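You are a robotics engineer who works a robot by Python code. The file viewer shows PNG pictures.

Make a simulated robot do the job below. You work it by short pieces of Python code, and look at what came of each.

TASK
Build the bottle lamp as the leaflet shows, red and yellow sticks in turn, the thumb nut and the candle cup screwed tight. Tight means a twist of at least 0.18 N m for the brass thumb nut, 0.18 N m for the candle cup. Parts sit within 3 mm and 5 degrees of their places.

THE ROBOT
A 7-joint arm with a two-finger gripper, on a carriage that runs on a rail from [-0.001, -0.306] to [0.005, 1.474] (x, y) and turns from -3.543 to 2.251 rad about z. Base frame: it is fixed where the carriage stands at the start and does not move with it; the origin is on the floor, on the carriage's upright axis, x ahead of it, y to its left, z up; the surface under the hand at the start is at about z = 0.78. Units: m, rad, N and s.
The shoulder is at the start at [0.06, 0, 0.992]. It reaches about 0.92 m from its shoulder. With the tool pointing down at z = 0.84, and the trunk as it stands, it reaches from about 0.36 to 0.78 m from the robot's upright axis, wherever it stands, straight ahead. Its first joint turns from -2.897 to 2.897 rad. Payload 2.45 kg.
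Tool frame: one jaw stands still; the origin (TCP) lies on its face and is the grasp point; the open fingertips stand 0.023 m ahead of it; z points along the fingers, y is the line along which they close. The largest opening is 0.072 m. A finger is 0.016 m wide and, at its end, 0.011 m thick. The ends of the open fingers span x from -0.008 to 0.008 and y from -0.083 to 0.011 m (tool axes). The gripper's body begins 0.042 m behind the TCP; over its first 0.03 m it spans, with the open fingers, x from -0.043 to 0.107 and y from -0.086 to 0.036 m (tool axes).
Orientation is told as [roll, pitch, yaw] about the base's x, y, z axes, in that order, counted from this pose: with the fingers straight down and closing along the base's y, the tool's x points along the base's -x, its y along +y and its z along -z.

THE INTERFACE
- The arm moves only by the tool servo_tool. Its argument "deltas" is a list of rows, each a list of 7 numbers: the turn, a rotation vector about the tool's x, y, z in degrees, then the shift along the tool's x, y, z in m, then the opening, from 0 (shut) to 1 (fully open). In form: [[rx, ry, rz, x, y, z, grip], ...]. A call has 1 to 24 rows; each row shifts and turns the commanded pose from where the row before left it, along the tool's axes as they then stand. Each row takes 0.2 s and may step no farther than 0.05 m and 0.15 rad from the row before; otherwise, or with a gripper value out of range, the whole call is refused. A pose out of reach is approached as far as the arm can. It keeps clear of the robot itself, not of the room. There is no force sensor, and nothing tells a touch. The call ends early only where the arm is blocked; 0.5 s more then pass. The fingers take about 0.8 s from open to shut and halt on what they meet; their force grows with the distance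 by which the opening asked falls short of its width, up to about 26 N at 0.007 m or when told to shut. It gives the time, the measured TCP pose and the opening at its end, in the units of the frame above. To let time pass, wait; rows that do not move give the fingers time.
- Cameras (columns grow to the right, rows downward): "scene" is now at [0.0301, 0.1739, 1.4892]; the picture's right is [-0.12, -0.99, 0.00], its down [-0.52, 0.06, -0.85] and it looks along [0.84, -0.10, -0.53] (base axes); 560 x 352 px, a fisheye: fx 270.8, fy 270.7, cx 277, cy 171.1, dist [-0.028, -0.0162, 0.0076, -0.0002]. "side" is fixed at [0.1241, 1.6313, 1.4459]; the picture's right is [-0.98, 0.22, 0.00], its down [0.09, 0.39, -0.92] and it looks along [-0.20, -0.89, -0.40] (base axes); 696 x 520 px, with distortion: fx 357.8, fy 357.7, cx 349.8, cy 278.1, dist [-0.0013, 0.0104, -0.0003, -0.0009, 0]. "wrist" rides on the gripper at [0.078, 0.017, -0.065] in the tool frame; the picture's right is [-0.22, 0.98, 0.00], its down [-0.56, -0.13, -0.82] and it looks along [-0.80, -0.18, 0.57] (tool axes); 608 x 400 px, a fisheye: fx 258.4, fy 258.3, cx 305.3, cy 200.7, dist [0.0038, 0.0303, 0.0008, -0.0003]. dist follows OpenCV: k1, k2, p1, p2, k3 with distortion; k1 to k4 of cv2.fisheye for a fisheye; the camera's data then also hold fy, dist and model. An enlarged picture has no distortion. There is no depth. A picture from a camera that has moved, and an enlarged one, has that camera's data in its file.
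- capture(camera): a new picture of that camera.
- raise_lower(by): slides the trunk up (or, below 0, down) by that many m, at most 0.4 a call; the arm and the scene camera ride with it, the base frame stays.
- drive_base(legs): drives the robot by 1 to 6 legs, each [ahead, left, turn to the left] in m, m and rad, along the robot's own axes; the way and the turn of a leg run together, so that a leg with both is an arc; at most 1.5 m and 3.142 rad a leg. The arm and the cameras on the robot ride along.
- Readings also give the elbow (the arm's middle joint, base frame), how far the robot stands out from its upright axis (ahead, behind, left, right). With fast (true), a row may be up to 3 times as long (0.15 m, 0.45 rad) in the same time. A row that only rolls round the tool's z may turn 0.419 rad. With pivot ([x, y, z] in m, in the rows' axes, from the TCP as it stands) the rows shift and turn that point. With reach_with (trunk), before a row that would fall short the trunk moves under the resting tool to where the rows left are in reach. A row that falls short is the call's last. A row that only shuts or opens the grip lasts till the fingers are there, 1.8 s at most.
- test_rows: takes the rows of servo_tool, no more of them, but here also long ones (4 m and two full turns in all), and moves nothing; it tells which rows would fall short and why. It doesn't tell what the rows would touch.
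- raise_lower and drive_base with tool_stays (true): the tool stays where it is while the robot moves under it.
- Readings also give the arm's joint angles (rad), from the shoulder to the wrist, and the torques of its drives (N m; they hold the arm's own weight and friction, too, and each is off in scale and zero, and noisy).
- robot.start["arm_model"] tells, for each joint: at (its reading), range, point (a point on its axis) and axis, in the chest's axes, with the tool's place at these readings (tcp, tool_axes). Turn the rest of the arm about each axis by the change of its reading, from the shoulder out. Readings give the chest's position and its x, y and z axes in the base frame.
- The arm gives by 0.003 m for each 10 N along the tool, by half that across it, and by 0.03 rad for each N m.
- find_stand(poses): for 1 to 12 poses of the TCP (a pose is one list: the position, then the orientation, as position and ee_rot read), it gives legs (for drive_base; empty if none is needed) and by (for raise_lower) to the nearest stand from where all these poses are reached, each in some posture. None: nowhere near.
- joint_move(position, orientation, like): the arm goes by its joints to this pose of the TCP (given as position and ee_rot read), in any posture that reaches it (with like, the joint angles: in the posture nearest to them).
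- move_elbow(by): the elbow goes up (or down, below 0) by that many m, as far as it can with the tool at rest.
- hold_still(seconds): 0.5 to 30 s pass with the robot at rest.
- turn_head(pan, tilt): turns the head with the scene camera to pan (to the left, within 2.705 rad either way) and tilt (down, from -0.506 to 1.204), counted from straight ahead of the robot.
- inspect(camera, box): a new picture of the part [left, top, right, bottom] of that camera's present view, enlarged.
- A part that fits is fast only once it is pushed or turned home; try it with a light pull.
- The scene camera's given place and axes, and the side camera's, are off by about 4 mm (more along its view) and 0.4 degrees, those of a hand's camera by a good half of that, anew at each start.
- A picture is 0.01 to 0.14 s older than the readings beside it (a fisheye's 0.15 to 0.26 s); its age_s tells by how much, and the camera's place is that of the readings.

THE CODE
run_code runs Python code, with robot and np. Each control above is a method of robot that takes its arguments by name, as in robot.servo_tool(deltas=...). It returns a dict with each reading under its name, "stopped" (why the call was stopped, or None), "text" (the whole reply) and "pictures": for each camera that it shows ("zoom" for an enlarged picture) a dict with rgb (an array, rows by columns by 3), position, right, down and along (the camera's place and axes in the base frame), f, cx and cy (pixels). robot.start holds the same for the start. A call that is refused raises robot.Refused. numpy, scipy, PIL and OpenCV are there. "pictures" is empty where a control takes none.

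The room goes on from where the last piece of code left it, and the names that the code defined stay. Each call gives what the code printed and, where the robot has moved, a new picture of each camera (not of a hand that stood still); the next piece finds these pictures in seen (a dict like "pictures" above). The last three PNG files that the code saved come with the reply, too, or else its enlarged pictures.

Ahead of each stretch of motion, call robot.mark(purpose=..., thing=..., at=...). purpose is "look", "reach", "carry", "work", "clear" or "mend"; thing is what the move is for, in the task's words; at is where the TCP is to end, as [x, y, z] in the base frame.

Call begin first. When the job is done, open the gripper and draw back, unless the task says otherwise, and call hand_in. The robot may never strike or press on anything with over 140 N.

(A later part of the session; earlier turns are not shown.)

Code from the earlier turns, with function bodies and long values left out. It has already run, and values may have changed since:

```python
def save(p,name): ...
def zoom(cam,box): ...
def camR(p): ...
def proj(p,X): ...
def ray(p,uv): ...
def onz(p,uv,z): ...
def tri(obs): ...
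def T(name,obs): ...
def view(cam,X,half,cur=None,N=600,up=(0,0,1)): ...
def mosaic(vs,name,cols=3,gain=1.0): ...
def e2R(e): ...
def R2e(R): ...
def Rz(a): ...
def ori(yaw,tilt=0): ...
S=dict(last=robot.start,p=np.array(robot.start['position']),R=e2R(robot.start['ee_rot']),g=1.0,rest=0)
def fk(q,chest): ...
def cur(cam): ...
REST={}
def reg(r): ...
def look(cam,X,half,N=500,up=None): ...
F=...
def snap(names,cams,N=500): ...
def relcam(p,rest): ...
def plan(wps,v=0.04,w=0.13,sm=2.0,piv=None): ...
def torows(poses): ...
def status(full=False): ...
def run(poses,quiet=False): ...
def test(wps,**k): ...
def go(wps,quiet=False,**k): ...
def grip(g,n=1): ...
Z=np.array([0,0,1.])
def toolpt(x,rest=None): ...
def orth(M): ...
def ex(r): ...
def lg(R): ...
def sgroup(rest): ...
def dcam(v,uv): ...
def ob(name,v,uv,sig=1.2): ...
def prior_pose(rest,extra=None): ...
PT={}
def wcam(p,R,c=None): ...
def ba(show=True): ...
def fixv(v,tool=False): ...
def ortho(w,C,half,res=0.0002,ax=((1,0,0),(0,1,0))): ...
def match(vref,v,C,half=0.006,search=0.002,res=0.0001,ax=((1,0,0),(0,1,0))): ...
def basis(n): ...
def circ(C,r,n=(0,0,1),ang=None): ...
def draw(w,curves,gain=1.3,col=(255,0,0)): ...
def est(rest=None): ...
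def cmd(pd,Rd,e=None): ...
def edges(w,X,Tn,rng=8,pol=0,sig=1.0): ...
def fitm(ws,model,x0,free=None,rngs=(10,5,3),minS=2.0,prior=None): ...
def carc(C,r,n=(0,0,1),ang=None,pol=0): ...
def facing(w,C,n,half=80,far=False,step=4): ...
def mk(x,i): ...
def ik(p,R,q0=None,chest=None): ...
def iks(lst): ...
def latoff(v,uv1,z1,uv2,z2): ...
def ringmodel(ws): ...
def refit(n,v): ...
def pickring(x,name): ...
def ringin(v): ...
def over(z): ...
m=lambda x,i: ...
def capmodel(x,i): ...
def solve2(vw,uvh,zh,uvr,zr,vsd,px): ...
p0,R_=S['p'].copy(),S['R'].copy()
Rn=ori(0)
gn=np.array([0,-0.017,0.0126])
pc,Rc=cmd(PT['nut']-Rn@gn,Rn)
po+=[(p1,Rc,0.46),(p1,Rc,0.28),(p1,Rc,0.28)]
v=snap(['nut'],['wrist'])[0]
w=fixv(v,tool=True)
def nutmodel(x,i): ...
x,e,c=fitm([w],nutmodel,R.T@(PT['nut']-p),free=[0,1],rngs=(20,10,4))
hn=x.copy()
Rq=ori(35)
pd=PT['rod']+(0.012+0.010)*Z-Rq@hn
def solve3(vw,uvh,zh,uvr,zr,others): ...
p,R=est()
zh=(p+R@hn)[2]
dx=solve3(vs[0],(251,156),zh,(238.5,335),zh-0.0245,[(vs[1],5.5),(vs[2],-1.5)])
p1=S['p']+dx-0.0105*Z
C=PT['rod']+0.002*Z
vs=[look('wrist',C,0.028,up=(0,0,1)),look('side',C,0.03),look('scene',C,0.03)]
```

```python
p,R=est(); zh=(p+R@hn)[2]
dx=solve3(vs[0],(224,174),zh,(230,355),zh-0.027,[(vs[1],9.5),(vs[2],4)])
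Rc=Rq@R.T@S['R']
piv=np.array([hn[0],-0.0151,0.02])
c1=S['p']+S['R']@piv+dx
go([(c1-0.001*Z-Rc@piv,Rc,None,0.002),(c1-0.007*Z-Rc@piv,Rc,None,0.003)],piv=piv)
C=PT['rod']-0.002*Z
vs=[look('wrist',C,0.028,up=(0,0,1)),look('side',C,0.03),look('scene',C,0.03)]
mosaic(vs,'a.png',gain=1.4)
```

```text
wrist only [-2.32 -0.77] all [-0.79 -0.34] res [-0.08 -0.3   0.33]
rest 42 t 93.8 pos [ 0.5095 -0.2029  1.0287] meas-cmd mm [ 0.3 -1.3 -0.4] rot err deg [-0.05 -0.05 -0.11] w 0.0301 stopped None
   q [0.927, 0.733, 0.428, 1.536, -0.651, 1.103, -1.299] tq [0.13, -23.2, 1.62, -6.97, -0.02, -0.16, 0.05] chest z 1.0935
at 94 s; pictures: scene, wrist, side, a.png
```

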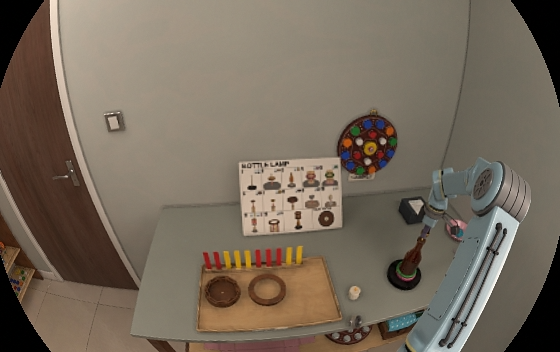

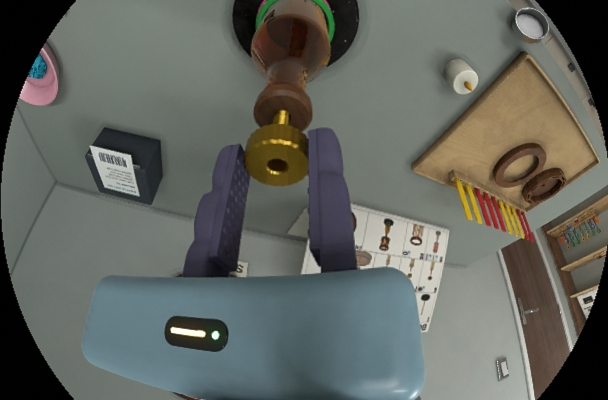

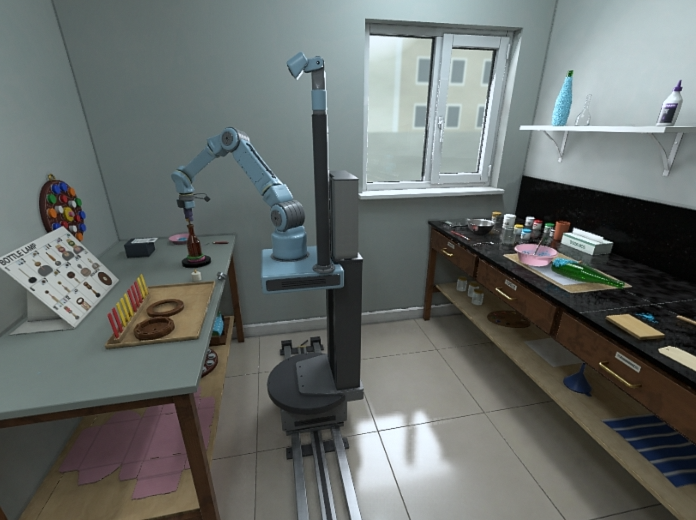

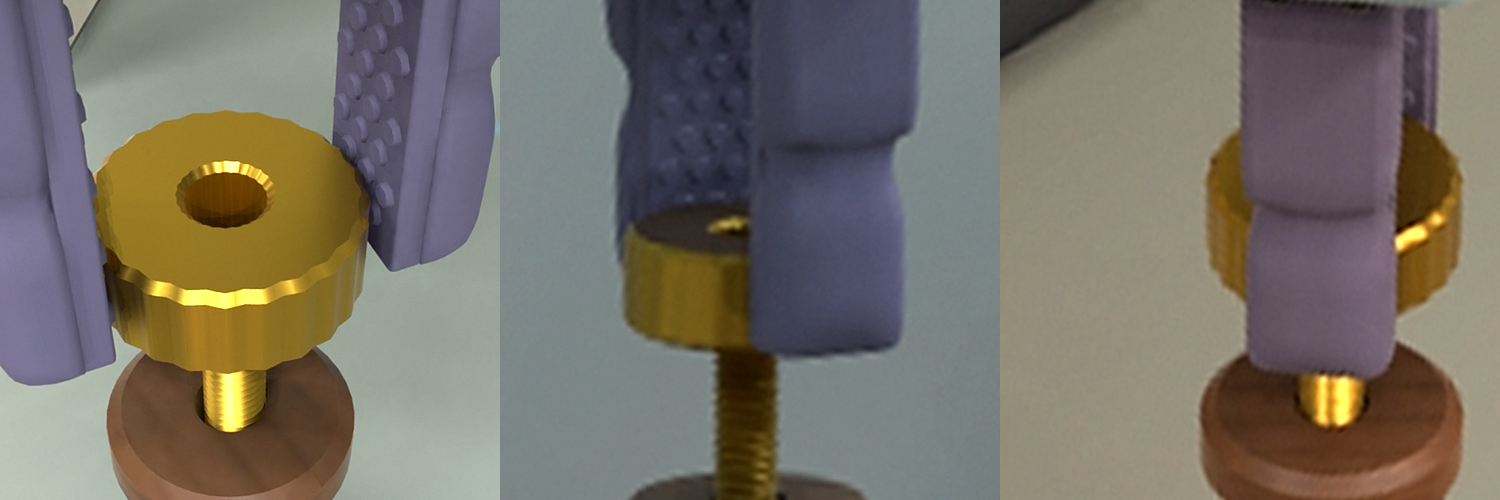

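```python
def nutviews(z=None):
    C=PT['rod']-0.012*Z
    return [zoom('wrist',[225,70,345,200])['rgb'][:500,54:554],look('side',C,0.03),look('scene',C,0.03)]
def force(k=None):
    "rough outside force on the tool from the joint torques, against a reference rest"
    st=REST[S['rest'] if k is None else k]; return st['tq']
a=nutviews()
go([(S['p']-0.004*Z,S['R'],None,0.003)])
b=nutviews()
mosaic(a+b,'a.png',gain=1.4)
```

```text
rest 43 t 95.0 pos [ 0.5105 -0.2025  1.0252] meas-cmd mm [ 1.3 -0.9  0.1] rot err deg [-0.11 -0.16 -0.28] w 0.0301 stopped None
   q [0.925, 0.74, 0.426, 1.538, -0.651, 1.094, -1.293] tq [0.38, -22.97, 1.47, -7.23, -0.03, -0.05, -0.04] chest z 1.0935
at 95 s; pictures: scene, wrist, side, a.png
```

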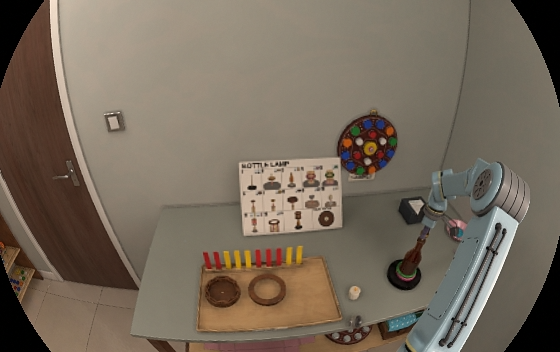

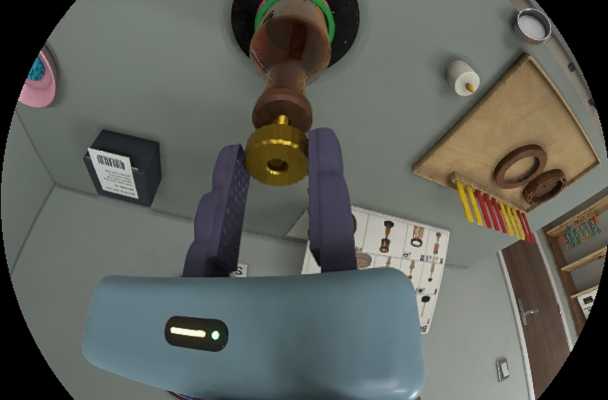

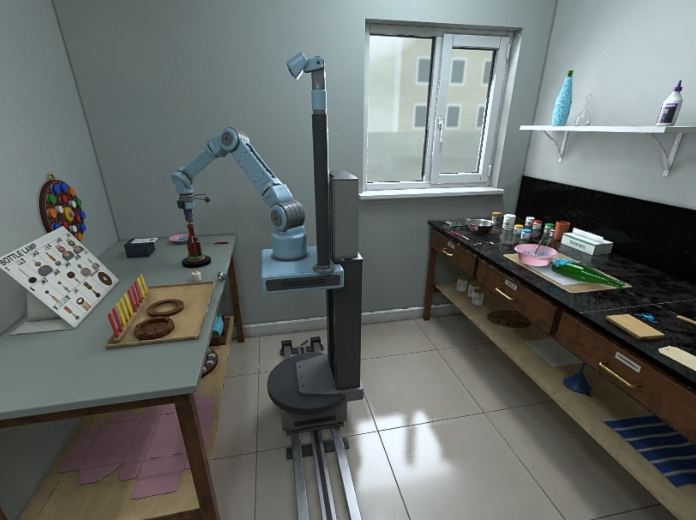

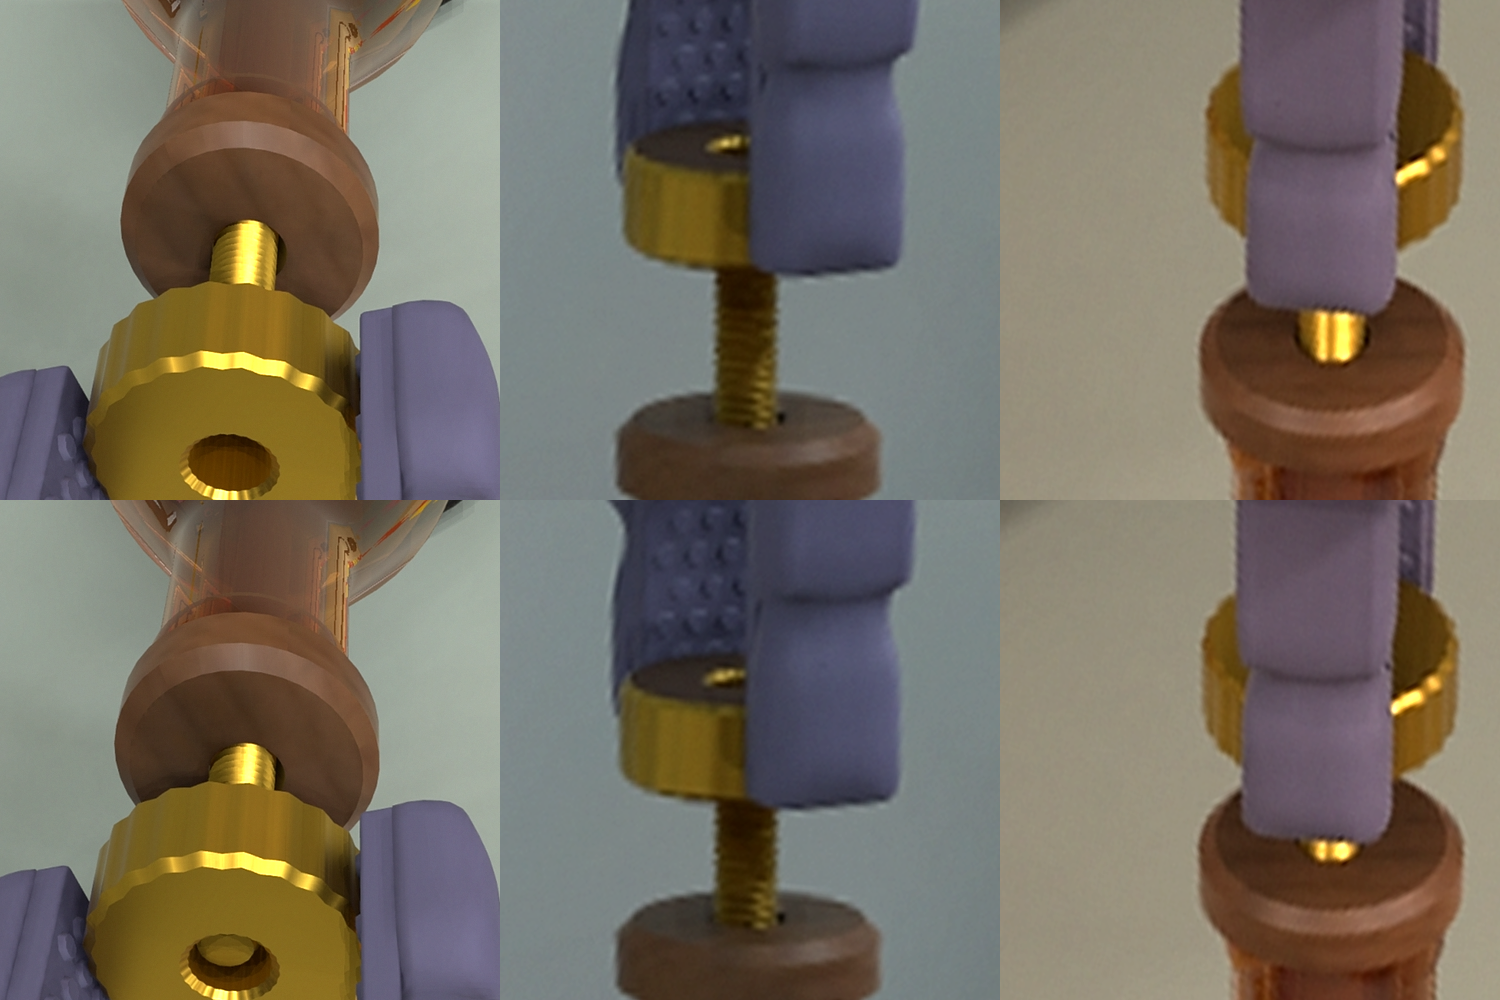

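```python
import inspect as _i
piv=np.array([-0.0008,-0.01505,0.02])
def turn(deg,dz,step=20.,g=None,piv_=None,quiet=False,dxy=(0,0),pre=(),post=()):
    """turn about the vertical line through the pivot (deg>0: anticlockwise from above), sinking by dz"""
    pv=piv if piv_ is None else piv_
    n=max(1,int(np.ceil(abs(deg)/step))); g=S['g'] if g is None else g
    wts=np.ones(n+1); wts[0]=wts[-1]=0.5
    if n==1: wts=np.ones(1)
    wts/=wts.sum(); p,R=S['p'].copy(),S['R'].copy(); c=p+R@pv; rows=[]
    for w_ in wts:
        sh=np.array([dxy[0],dxy[1],-dz])*w_
        rows.append([0,0,-deg*w_,*[float(t) for t in R.T@sh],g]); c=c+sh; R=R@ex([0,0,-np.radians(deg*w_)])
    return rows,c-R@pv,R,g,pv
def doturn(*a,**k):
    rows,p,R,g,pv=turn(*a,**k)
    r=robot.servo_tool(deltas=rows,pivot=[float(t) for t in pv]); reg(r); S['p'],S['R'],S['g']=p,R,g
    REST[S['rest']]['cp']=p.copy(); REST[S['rest']]['cR']=R.copy()
    if r['stopped']: print('!!',r['text'])
    status(); return r
print('lean of commanded tool z (deg)',np.degrees(S['R'][:2,2]))
doturn(85,0.011,step=8.4)
mosaic(nutviews(),'a.png',gain=1.4)
```

```text
lean of commanded tool z (deg) [ 0.1514 -0.2335]
rest 44 t 97.7 pos [ 0.5068 -0.2231  1.0149] meas-cmd mm [ 0.8 -1.4  0.7] rot err deg [ 0.02 -0.17 -0.08] w 0.0301 stopped None
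   q [1.105, 0.846, 0.703, 1.501, -0.934, 1.189, -2.667] tq [-0.65, -22.67, 3.62, -6.15, 0.13, 0.39, -0.03] chest z 1.0932
at 98 s; pictures: scene, wrist, side, a.png
```

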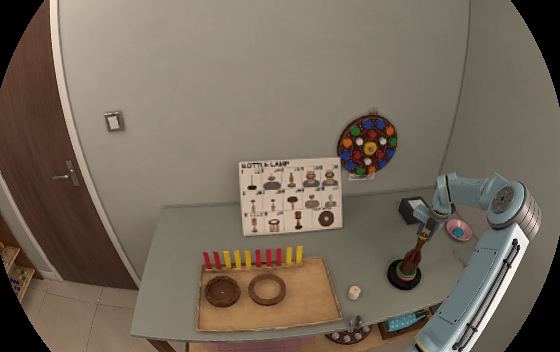

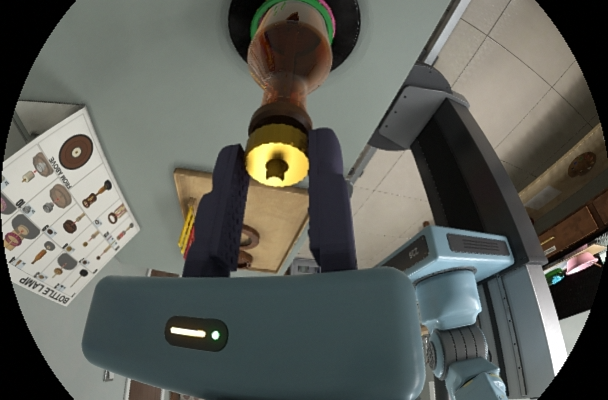

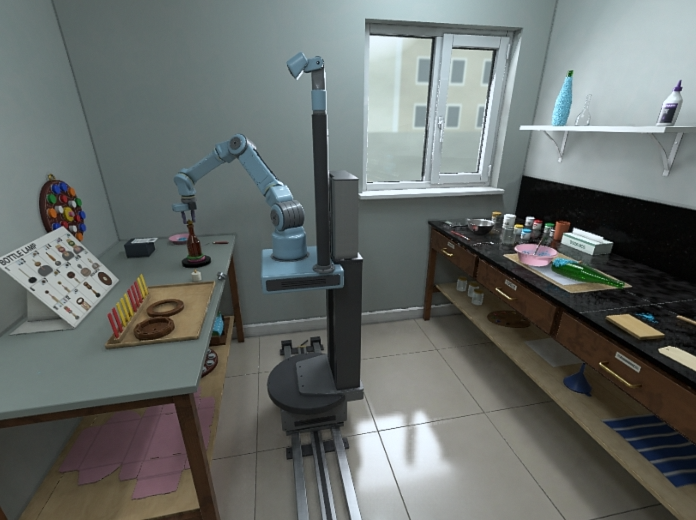

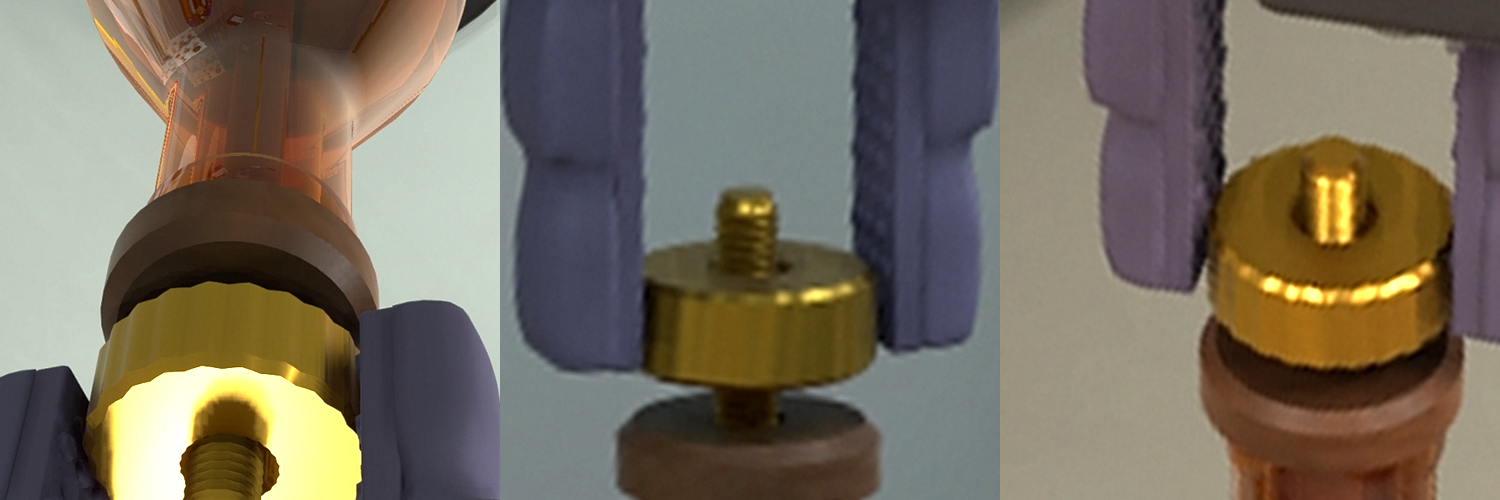

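```python
go([(S['p']+np.array([0.0002,0,-0.006]),S['R'],None,0.003)])
mosaic(nutviews(),'a.png',gain=1.4)
```

```text
rest 45 t 98.8 pos [ 0.5083 -0.2245  1.0109] meas-cmd mm [ 2.1 -2.8  2.7] rot err deg [-0.2  -0.36 -0.43] w 0.0301 stopped None
   q [1.103, 0.85, 0.7, 1.506, -0.934, 1.175, -2.655] tq [0.0, -18.71, 2.96, -3.61, 0.46, 0.59, -0.03] chest z 1.0934
at 99 s; pictures: scene, wrist, side, a.png
```

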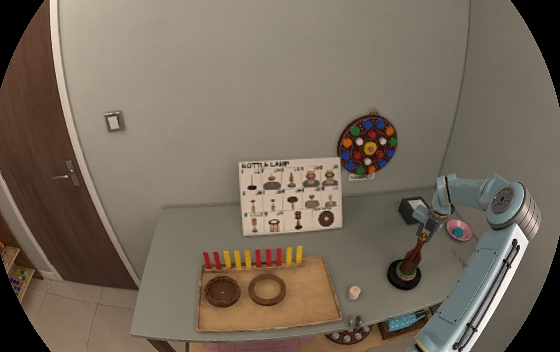

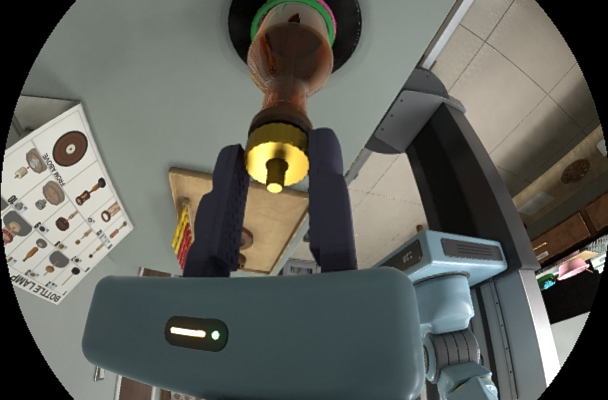

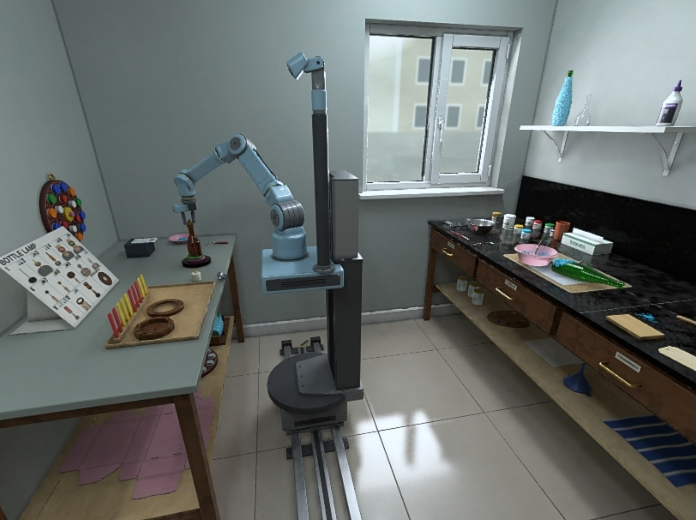

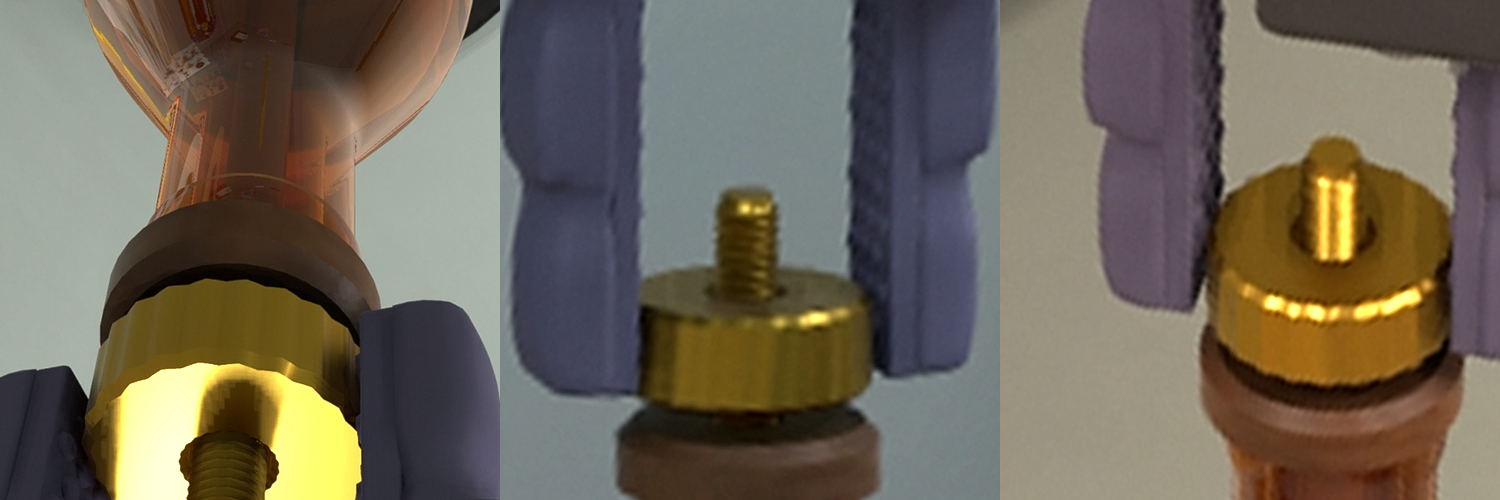

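```python
robot.mark(purpose='work',thing='brass thumb nut',at=[0.52,-0.23,1.007])
def basecheck():
    v=look('scene',[0.52,-0.215,0.80],0.08); return v
b0=basecheck()
doturn(-315,0,step=16)
mosaic(nutviews()[:2]+[basecheck()],'a.png',gain=1.4)
```

```text
Traceback (most recent call last):
  File "code59", line 6, in <module>
    doturn(-315,0,step=16)
    ~~~~~~^^^^^^^^^^^^^^^^
  File "code57", line 17, in doturn
    r=robot.servo_tool(deltas=rows,pivot=[float(t) for t in pv]); reg(r); S['p'],S['R'],S['g']=p,R,g
Refused: row 2 steps farther than a row can; nothing moved
at 99 s; pictures: scene, wrist, side, 493_zoom.png
```

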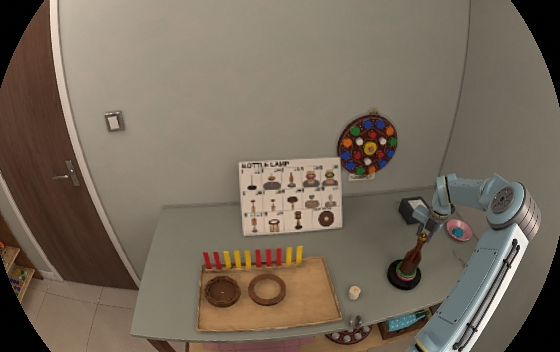

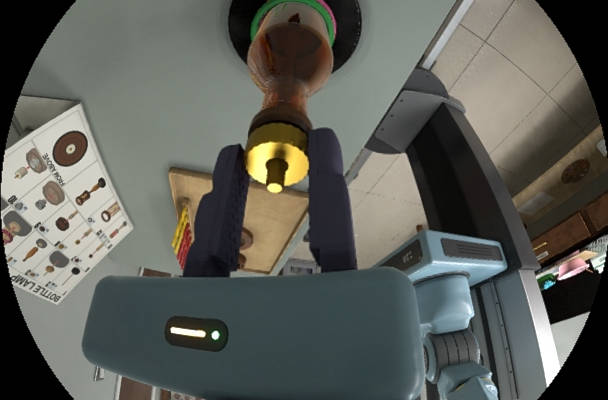

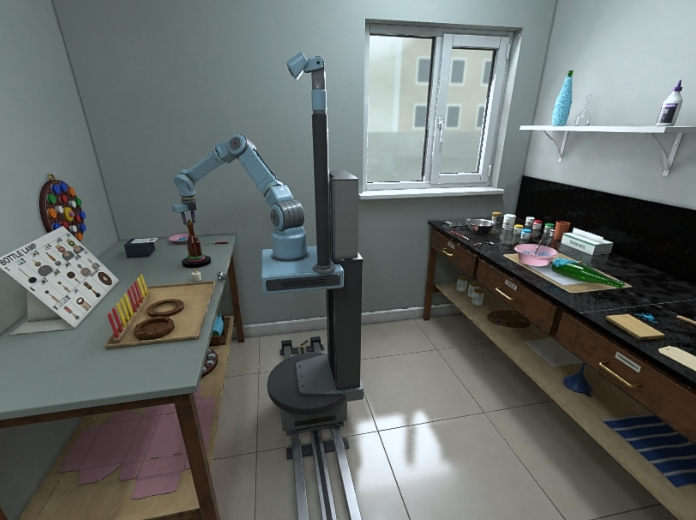

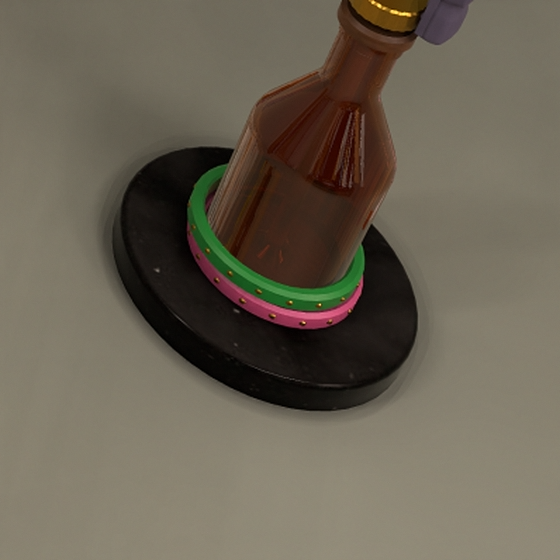

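```python
def turn(deg,dz,step=8.5,g=None,piv_=None,dxy=(0,0),ease=(True,True)):
    pv=piv if piv_ is None else piv_
    g=S['g'] if g is None else g
    need=abs(deg)/step; ends=0.5*ease[0]+0.5*ease[1]
    n=max(0,int(np.ceil(need-ends-1e-9)))
    wts=np.array([0.5]*ease[0]+[1.]*n+[0.5]*ease[1]) if need>1 else np.ones(1)
    wts=wts/wts.sum(); p,R=S['p'].copy(),S['R'].copy(); c=p+R@pv; rows=[]
    for w_ in wts:
        sh=np.array([dxy[0],dxy[1],-dz])*w_
        rows.append([0,0,-deg*w_,*[float(t) for t in R.T@sh],g]); c=c+sh; R=R@ex([0,0,-np.radians(deg*w_)])
    return rows,c-R@pv,R,g,pv
doturn(-160,0.0002,ease=(True,False))
a=nutviews()
doturn(-155,0.0003,ease=(False,True))
mosaic([a[1],nutviews()[1],basecheck()],'a.png',gain=1.4)
```

```text
rest 46 t 103.3 pos [ 0.529  -0.2036  1.0102] meas-cmd mm [ 1.2 -2.3  2.3] rot err deg [-0.35 -0.1  -0.06] w 0.0284 stopped None
   q [0.716, 0.756, 0.122, 1.485, -0.394, 1.049, -0.145] tq [-1.1, -22.43, -0.18, -4.92, 0.18, 0.86, 0.15] chest z 1.0931
rest 47 t 107.4 pos [ 0.517  -0.2288  1.0103] meas-cmd mm [ 1.3 -0.6  2.6] rot err deg [ 0.11  0.13 -0.05] w 0.0284 stopped None
   q [0.346, 0.848, -0.597, 1.449, 0.197, 1.18, 2.009] tq [0.25, -22.7, -4.67, -7.92, 0.36, -0.32, 0.17] chest z 1.0926
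at 107 s; pictures: scene, wrist, side, a.png
```

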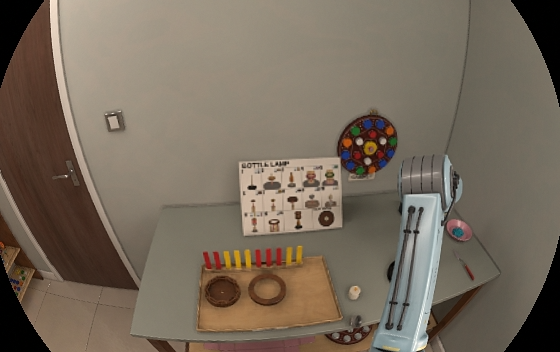

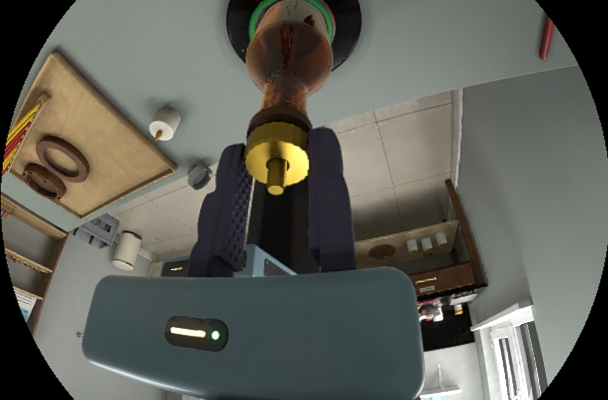

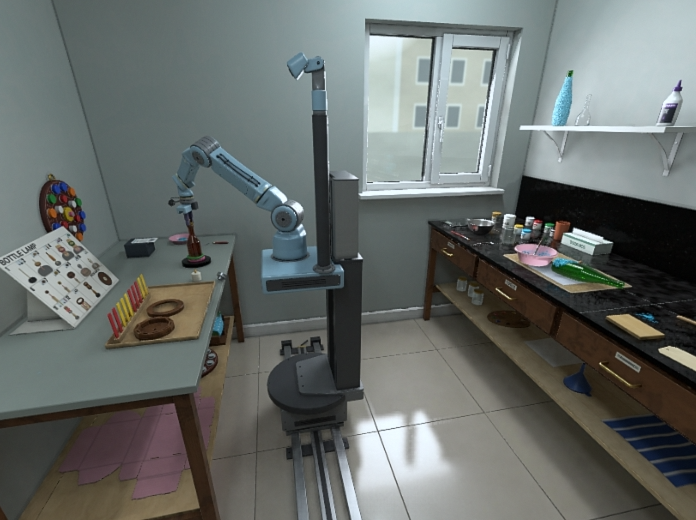

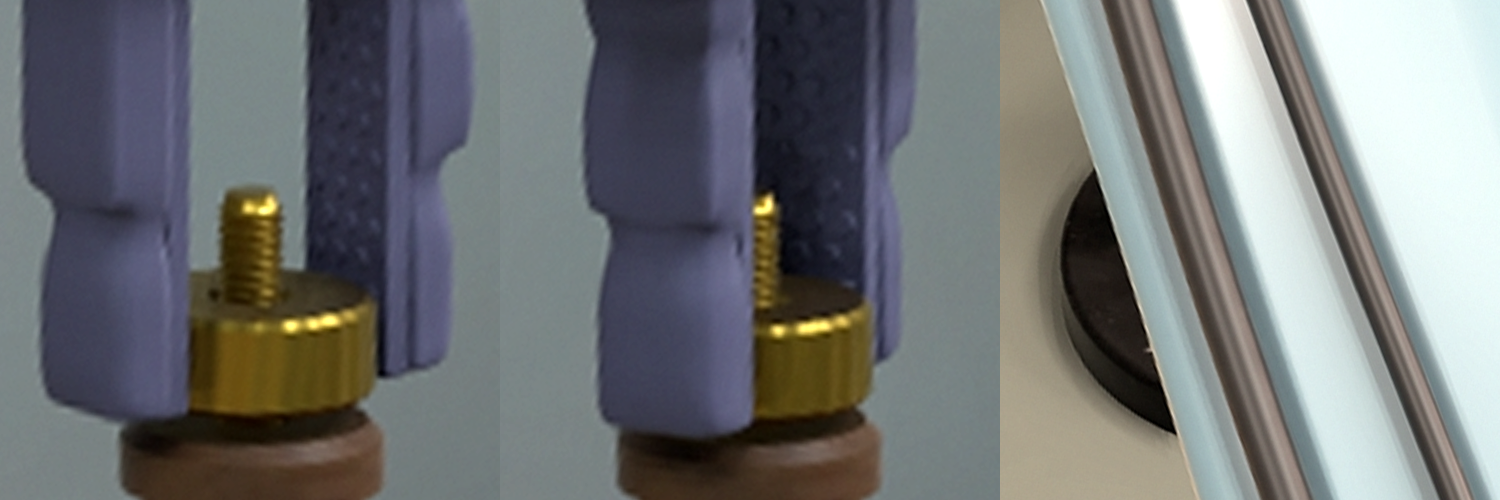

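```python
def shift_piv(newy,g,n=1,dz=0):
    "move the hand along its y so that the same axis is at tool y = newy"
    global piv
    p1=S['p']+S['R'][:,1]*(piv[1]-newy)-dz*Z; piv=np.array([piv[0],newy,piv[2]])
    return [(p1,S['R'].copy(),g)]*n
def multi(deg,dz,**k):
    n=int(np.ceil(abs(deg)/(8.5*23)))
    for i in range(n): doturn(deg/n,dz/n,ease=(i==0,i==n-1),**k)
doturn(-45,0.0001)
def rewind(deg,r,wopen,dz_up=0.0015,gap=0.004):
    po=[(S['p']+dz_up*Z,S['R'].copy(),wopen)]; run(po+shift_piv(-r-gap,wopen,dz=-dz_up),quiet=True)
    multi(deg,0)
rewind(360,0.015,0.54)
mosaic(nutviews()[:2]+[basecheck()],'a.png',gain=1.4)
```

```text
rest 48 t 109.1 pos [ 0.5082 -0.2214  1.0099] meas-cmd mm [2.  0.3 2.3] rot err deg [ 0.24  0.02 -0.03] w 0.0284 stopped None
   q [0.229, 0.892, -0.803, 1.503, 0.361, 1.234, 2.642] tq [1.38, -22.26, -7.12, -5.85, 0.14, -0.35, 0.03] chest z 1.0935
rest 50 t 115.0 pos [ 0.536  -0.2038  1.0119] meas-cmd mm [ 1.2 -0.6  2.8] rot err deg [-0.12  0.08 -0.11] w 0.0391 stopped None
   q [0.653, 0.768, 0.03, 1.452, -0.319, 1.073, 0.141] tq [-0.07, -23.2, -1.72, -7.36, -0.12, 0.1, 0.02] chest z 1.0931
rest 51 t 119.8 pos [ 0.504  -0.2236  1.0116] meas-cmd mm [1.3 0.1 2.5] rot err deg [-0.06 -0.15  0.03] w 0.0391 stopped None
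   q [1.115, 0.853, 0.71, 1.511, -0.944, 1.182, -2.66] tq [0.3, -22.83, 3.96, -6.86, 0.0, -0.05, -0.02] chest z 1.0936
at 120 s; pictures: scene, wrist, side, a.png
```

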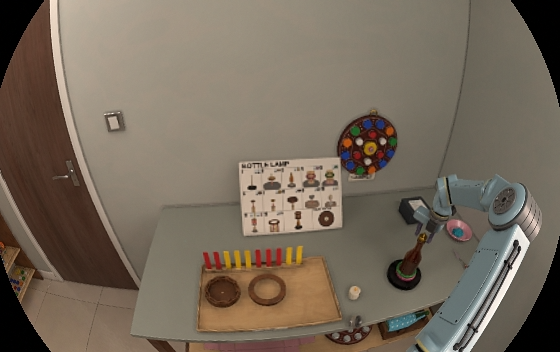

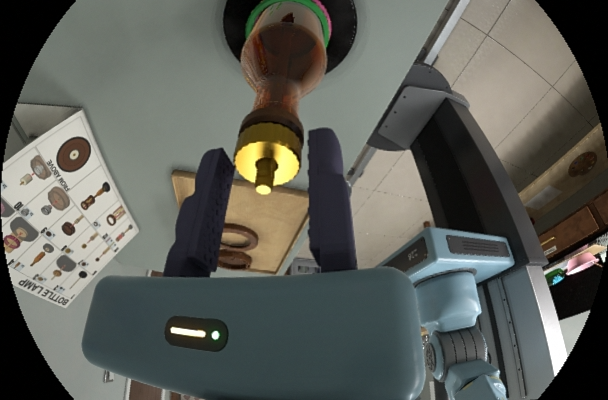

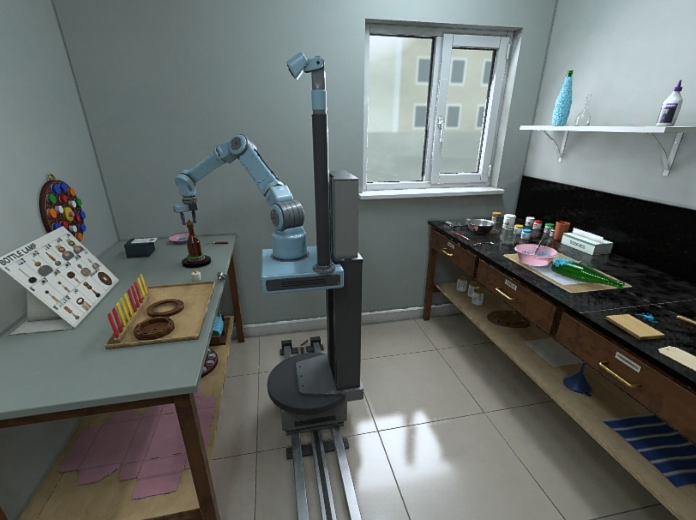

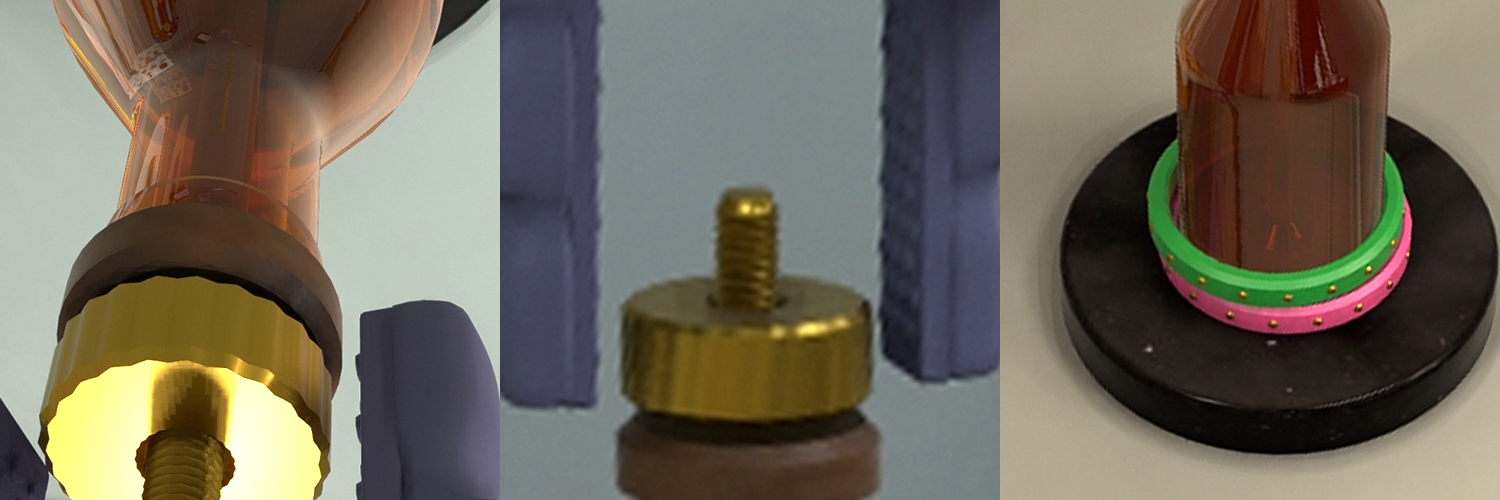

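```python
def regrip(r,gopen,gclose):
    po=shift_piv(-r,gopen); po+=[(po[-1][0],po[-1][1],gclose)]*2; run(po)
regrip(0.0148,0.48,0.28)
multi(-360,0.00125)
a=nutviews()
rewind(360,0.015,0.54)
mosaic([a[0],nutviews()[1],basecheck()],'a.png',gain=1.4)
```

```text
rest 52 t 120.6 pos [ 0.5092 -0.2214  1.0103] meas-cmd mm [2.8 0.2 1.2] rot err deg [ 0.   -0.25  0.03] w 0.0283 stopped None
   q [1.107, 0.855, 0.71, 1.506, -0.944, 1.183, -2.656] tq [1.19, -22.9, 2.72, -6.31, -0.2, 0.39, -0.02] chest z 1.0936
rest 53 t 125.7 pos [ 0.5324 -0.2069  1.0104] meas-cmd mm [ 1.2 -1.6  2. ] rot err deg [-0.32 -0.04 -0.17] w 0.028 stopped None
   q [0.667, 0.763, 0.038, 1.461, -0.326, 1.065, 0.147] tq [-0.85, -24.03, -0.93, -6.75, 0.01, 0.61, 0.08] chest z 1.0927
rest 54 t 130.6 pos [ 0.508  -0.2214  1.0098] meas-cmd mm [1.6 0.2 2. ] rot err deg [ 0.06 -0.01 -0.2 ] w 0.028 stopped None
   q [0.229, 0.89, -0.801, 1.503, 0.358, 1.23, 2.651] tq [1.04, -24.47, -7.91, -7.51, -0.07, -0.21, 0.07] chest z 1.0929
rest 56 t 136.1 pos [ 0.5348 -0.2038  1.0124] meas-cmd mm [ 0.  -0.6  3.1] rot err deg [ 0.15 -0.16 -0.28] w 0.039 stopped None
   q [0.665, 0.768, 0.045, 1.449, -0.328, 1.079, 0.147] tq [0.02, -24.03, -0.69, -7.1, -0.11, 0.08, -0.03] chest z 1.0934
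rest 57 t 140.8 pos [ 0.5046 -0.2245  1.0121] meas-cmd mm [ 1.9 -0.8  2.8] rot err deg [ 0.03 -0.3  -0.03] w 0.039 stopped None
   q [1.122, 0.853, 0.723, 1.51, -0.953, 1.189, -2.658] tq [0.17, -22.81, 4.16, -7.04, 0.02, 0.03, 0.08] chest z 1.0932
at 141 s; pictures: scene, wrist, side, a.png
```

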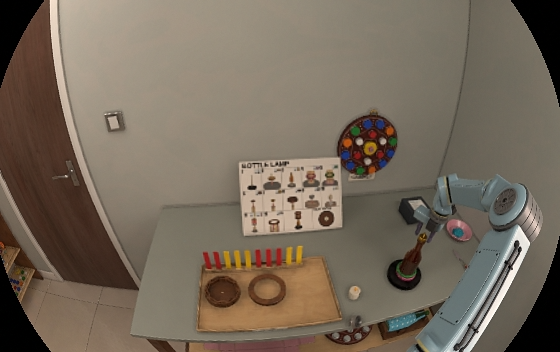

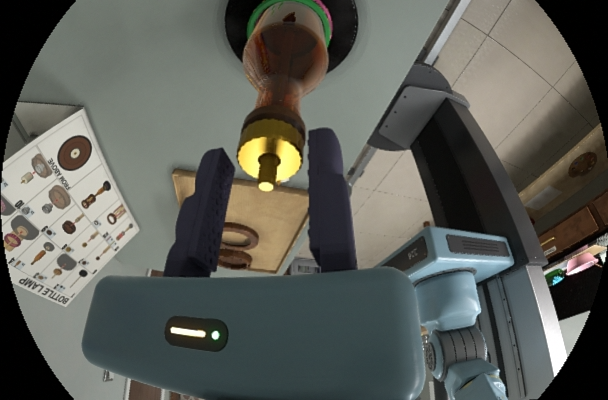

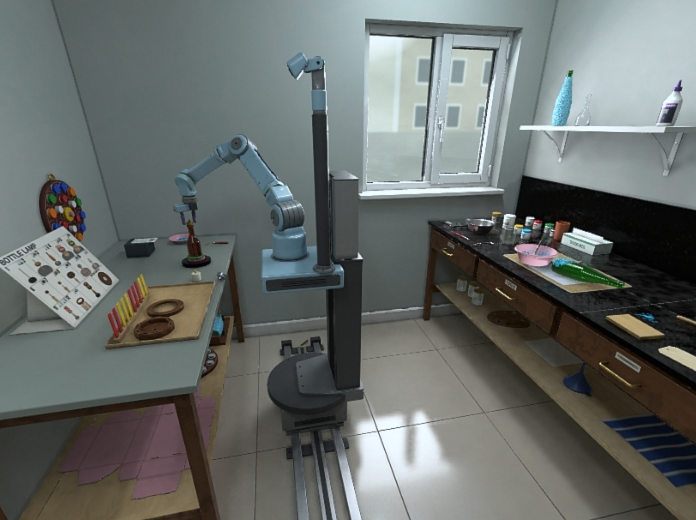

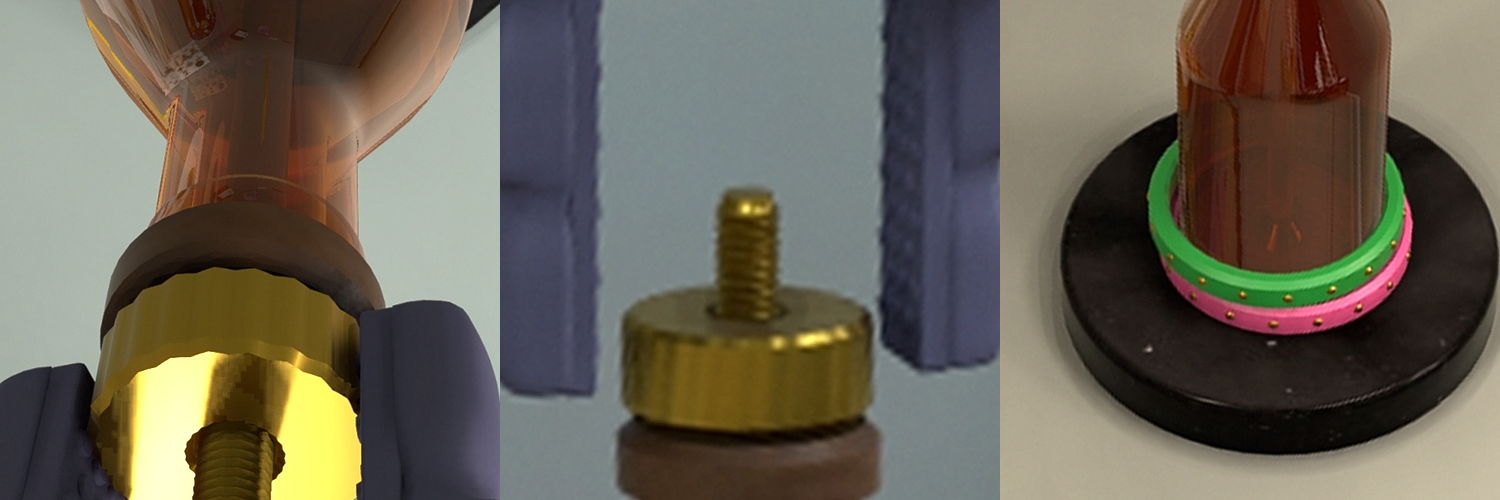

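```python
def regrip(r,gopen,gclose,dz=0):
    po=shift_piv(-r,gopen,dz=dz); po+=[(po[-1][0],po[-1][1],gclose)]*2; run(po)
regrip(0.0150,0.48,0.28,dz=0.0025)
doturn(-170,0.0005,ease=(True,False))
doturn(-110,0.0004,ease=(False,True))
mosaic(nutviews()[:2]+[look('side',[0.52,-0.215,0.81],0.08)],'a.png',gain=1.4)
```

```text
rest 58 t 141.6 pos [ 0.5062 -0.222   1.0115] meas-cmd mm [ 0.  -0.3  4.7] rot err deg [ 0.03 -0.3  -0.03] w 0.0284 stopped None
   q [1.114, 0.859, 0.723, 1.504, -0.953, 1.19, -2.653] tq [1.2, -22.12, 2.51, -6.06, -0.16, 0.12, 0.05] chest z 1.0932
rest 59 t 146.2 pos [ 0.5307 -0.2048  1.0098] meas-cmd mm [ 1.  -1.7  3.5] rot err deg [-0.23 -0.09 -0.14] w 0.0284 stopped None
   q [0.705, 0.761, 0.105, 1.471, -0.382, 1.061, 0.016] tq [-0.74, -23.2, -0.11, -6.21, 0.27, 0.55, 0.08] chest z 1.0927
rest 60 t 149.2 pos [ 0.5254 -0.2271  1.0095] meas-cmd mm [0.7 0.1 3.5] rot err deg [ 0.03  0.2  -0.15] w 0.0284 stopped None
   q [0.447, 0.817, -0.398, 1.419, 0.035, 1.14, 1.555] tq [0.19, -24.02, -4.02, -7.3, 0.08, -0.29, 0.01] chest z 1.0926
at 149 s; pictures: scene, wrist, side, a.png
```

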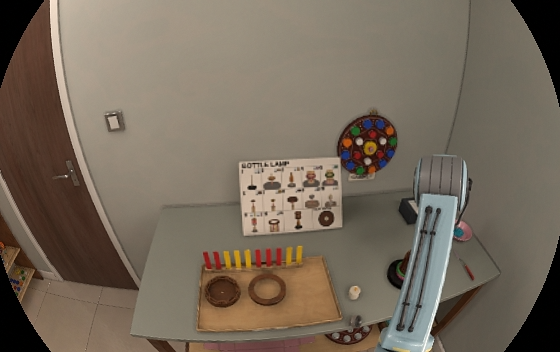

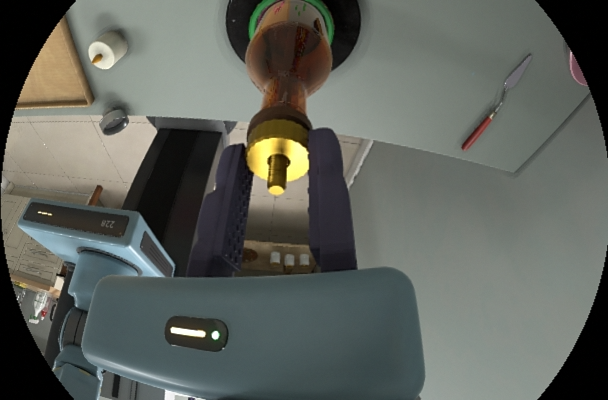

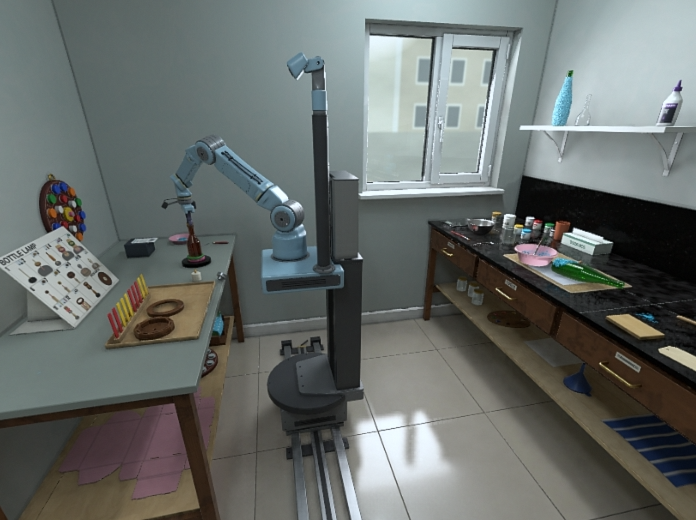

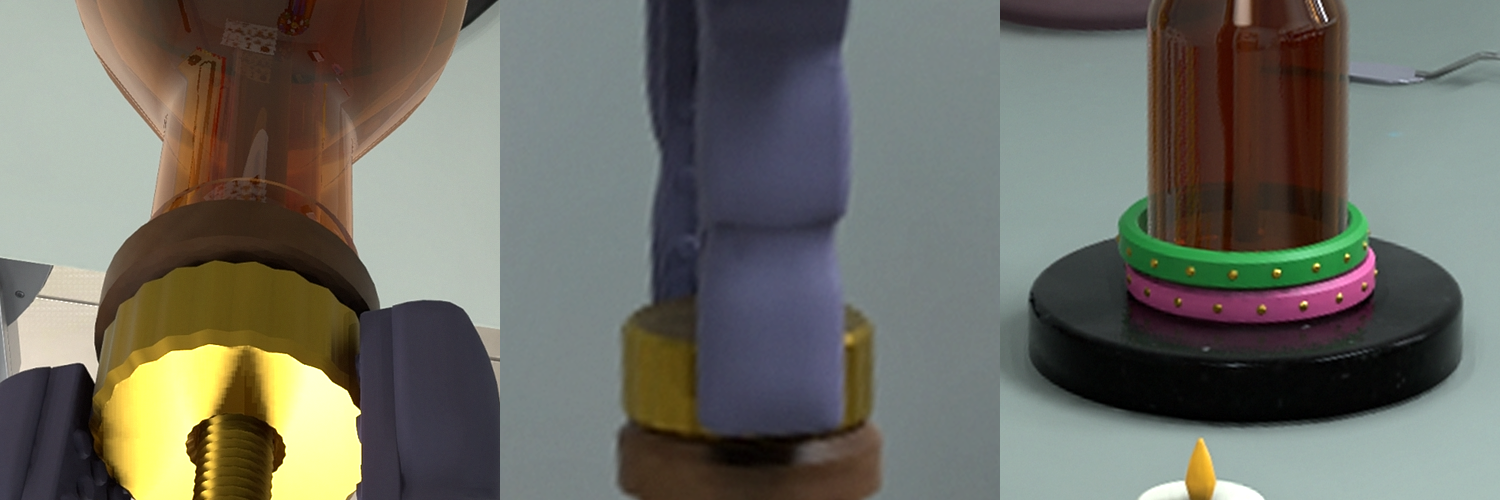

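```python
for k in range(39,S['rest']+1):
    st=REST[k]; f=fk(st['q'],np.array([-0.0011,0.148,st['chest'][2]]))
    print(k,'fk-cmd',np.round((f[0]-st['cp'])*1000,1),'meas-cmd',np.round((st['p']-st['cp'])*1000,1),'cmd z',round(st['cp'][2],4),'fk rot',np.round(np.degrees(lg(f[1]@st['cR'].T)),2),st['chest'])
```

```text
39 fk-cmd [-0.3  0.6  2.3] meas-cmd [0.6 0.  1.3] cmd z 0.8086 fk rot [-0.08  0.01 -0.23] [0.0003 0.1478 1.0935]
40 fk-cmd [-0.5 -2.   1.2] meas-cmd [-0.2 -3.9  0.5] cmd z 1.0467 fk rot [ 0.29  0.15 -0.07] [0.0003 0.1477 1.0936]
41 fk-cmd [ 0.1 -1.6  2.2] meas-cmd [ 1.4 -2.3  1.9] cmd z 1.0362 fk rot [ 0.21  0.11 -0.1 ] [0.0003 0.1478 1.0936]
42 fk-cmd [-0.2 -0.4  1.5] meas-cmd [ 0.3 -1.3 -0.4] cmd z 1.0291 fk rot [-0.08 -0.16 -0.16] [0.0003 0.1478 1.0935]
43 fk-cmd [ 0.3 -0.2  1. ] meas-cmd [ 1.3 -0.9  0.1] cmd z 1.0251 fk rot [-0.02 -0.11 -0.18] [0.0004 0.1478 1.0935]
44 fk-cmd [-0.2 -1.3  1.8] meas-cmd [ 0.8 -1.4  0.7] cmd z 1.0142 fk rot [-0.03 -0.2  -0.06] [0.0005 0.1477 1.0932]
45 fk-cmd [ 0.2 -0.8  4.1] meas-cmd [ 2.1 -2.8  2.7] cmd z 1.0082 fk rot [-0.12 -0.36 -0.21] [0.0003 0.1477 1.0934]
46 fk-cmd [-0.  -1.6  3.1] meas-cmd [ 1.2 -2.3  2.3] cmd z 1.0079 fk rot [-0.3  -0.19  0.04] [0.0004 0.1476 1.0931]
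47 fk-cmd [-1.  -0.8  2.5] meas-cmd [ 1.3 -0.6  2.6] cmd z 1.0077 fk rot [0.15 0.23 0.1 ] [-0.0001  0.1481  1.0926]
48 fk-cmd [0.1 0.1 2.8] meas-cmd [2.  0.3 2.3] cmd z 1.0076 fk rot [ 0.18  0.09 -0.03] [0.0002 0.1481 1.0935]
49 fk-cmd [-0.8 -0.8  1.7] meas-cmd [ 0.6 -0.7 -0.2] cmd z 1.0091 fk rot [ 0.21  0.   -0.14] [0.0004 0.1478 1.0935]
50 fk-cmd [ 0.2 -0.2  2.4] meas-cmd [ 1.2 -0.6  2.8] cmd z 1.0091 fk rot [-0.06  0.01  0.03] [0.0003 0.1479 1.0931]
51 fk-cmd [-0.2 -0.2  2.4] meas-cmd [1.3 0.1 2.5] cmd z 1.0091 fk rot [ 0.08 -0.05  0.01] [0.0003 0.1478 1.0936]
52 fk-cmd [-0.1  0.   2.5] meas-cmd [2.8 0.2 1.2] cmd z 1.0091 fk rot [ 0.07 -0.17  0.07] [0.0005 0.1479 1.0936]
53 fk-cmd [-0.7 -1.8  3.1] meas-cmd [ 1.2 -1.6  2. ] cmd z 1.0084 fk rot [-0.25 -0.05 -0.3 ] [0.0004 0.1476 1.0927]
54 fk-cmd [ 0.1 -0.2  2.6] meas-cmd [1.6 0.2 2. ] cmd z 1.0078 fk rot [-0.01  0.09 -0.27] [0.0004 0.1479 1.0929]
55 fk-cmd [ 0.1 -0.3  3.4] meas-cmd [ 1.7 -0.5  2.9] cmd z 1.0093 fk rot [ 0.07  0.12 -0.21] [0.0002 0.1477 1.0929]
56 fk-cmd [-0.2 -1.   3.4] meas-cmd [ 0.  -0.6  3.1] cmd z 1.0093 fk rot [ 0.21 -0.07 -0.25] [0.0002 0.1477 1.0934]
57 fk-cmd [ 0.  -0.2  4.3] meas-cmd [ 1.9 -0.8  2.8] cmd z 1.0093 fk rot [ 0.06 -0.2   0.03] [0.0002 0.1477 1.0932]
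58 fk-cmd [0.3 0.1 5.1] meas-cmd [ 0.  -0.3  4.7] cmd z 1.0068 fk rot [ 0.23 -0.26  0.  ] [0.0003 0.148  1.0932]
59 fk-cmd [ 0.1 -1.1  4.8] meas-cmd [ 1.  -1.7  3.5] cmd z 1.0063 fk rot [-0.18 -0.08 -0.09] [0.0005 0.1476 1.0927]
60 fk-cmd [-0.2 -0.3  5. ] meas-cmd [0.7 0.1 3.5] cmd z 1.006 fk rot [ 0.02  0.16 -0.13] [0.0001 0.148  1.0926]
at 149 s; pictures: none, as the robot has not moved
```

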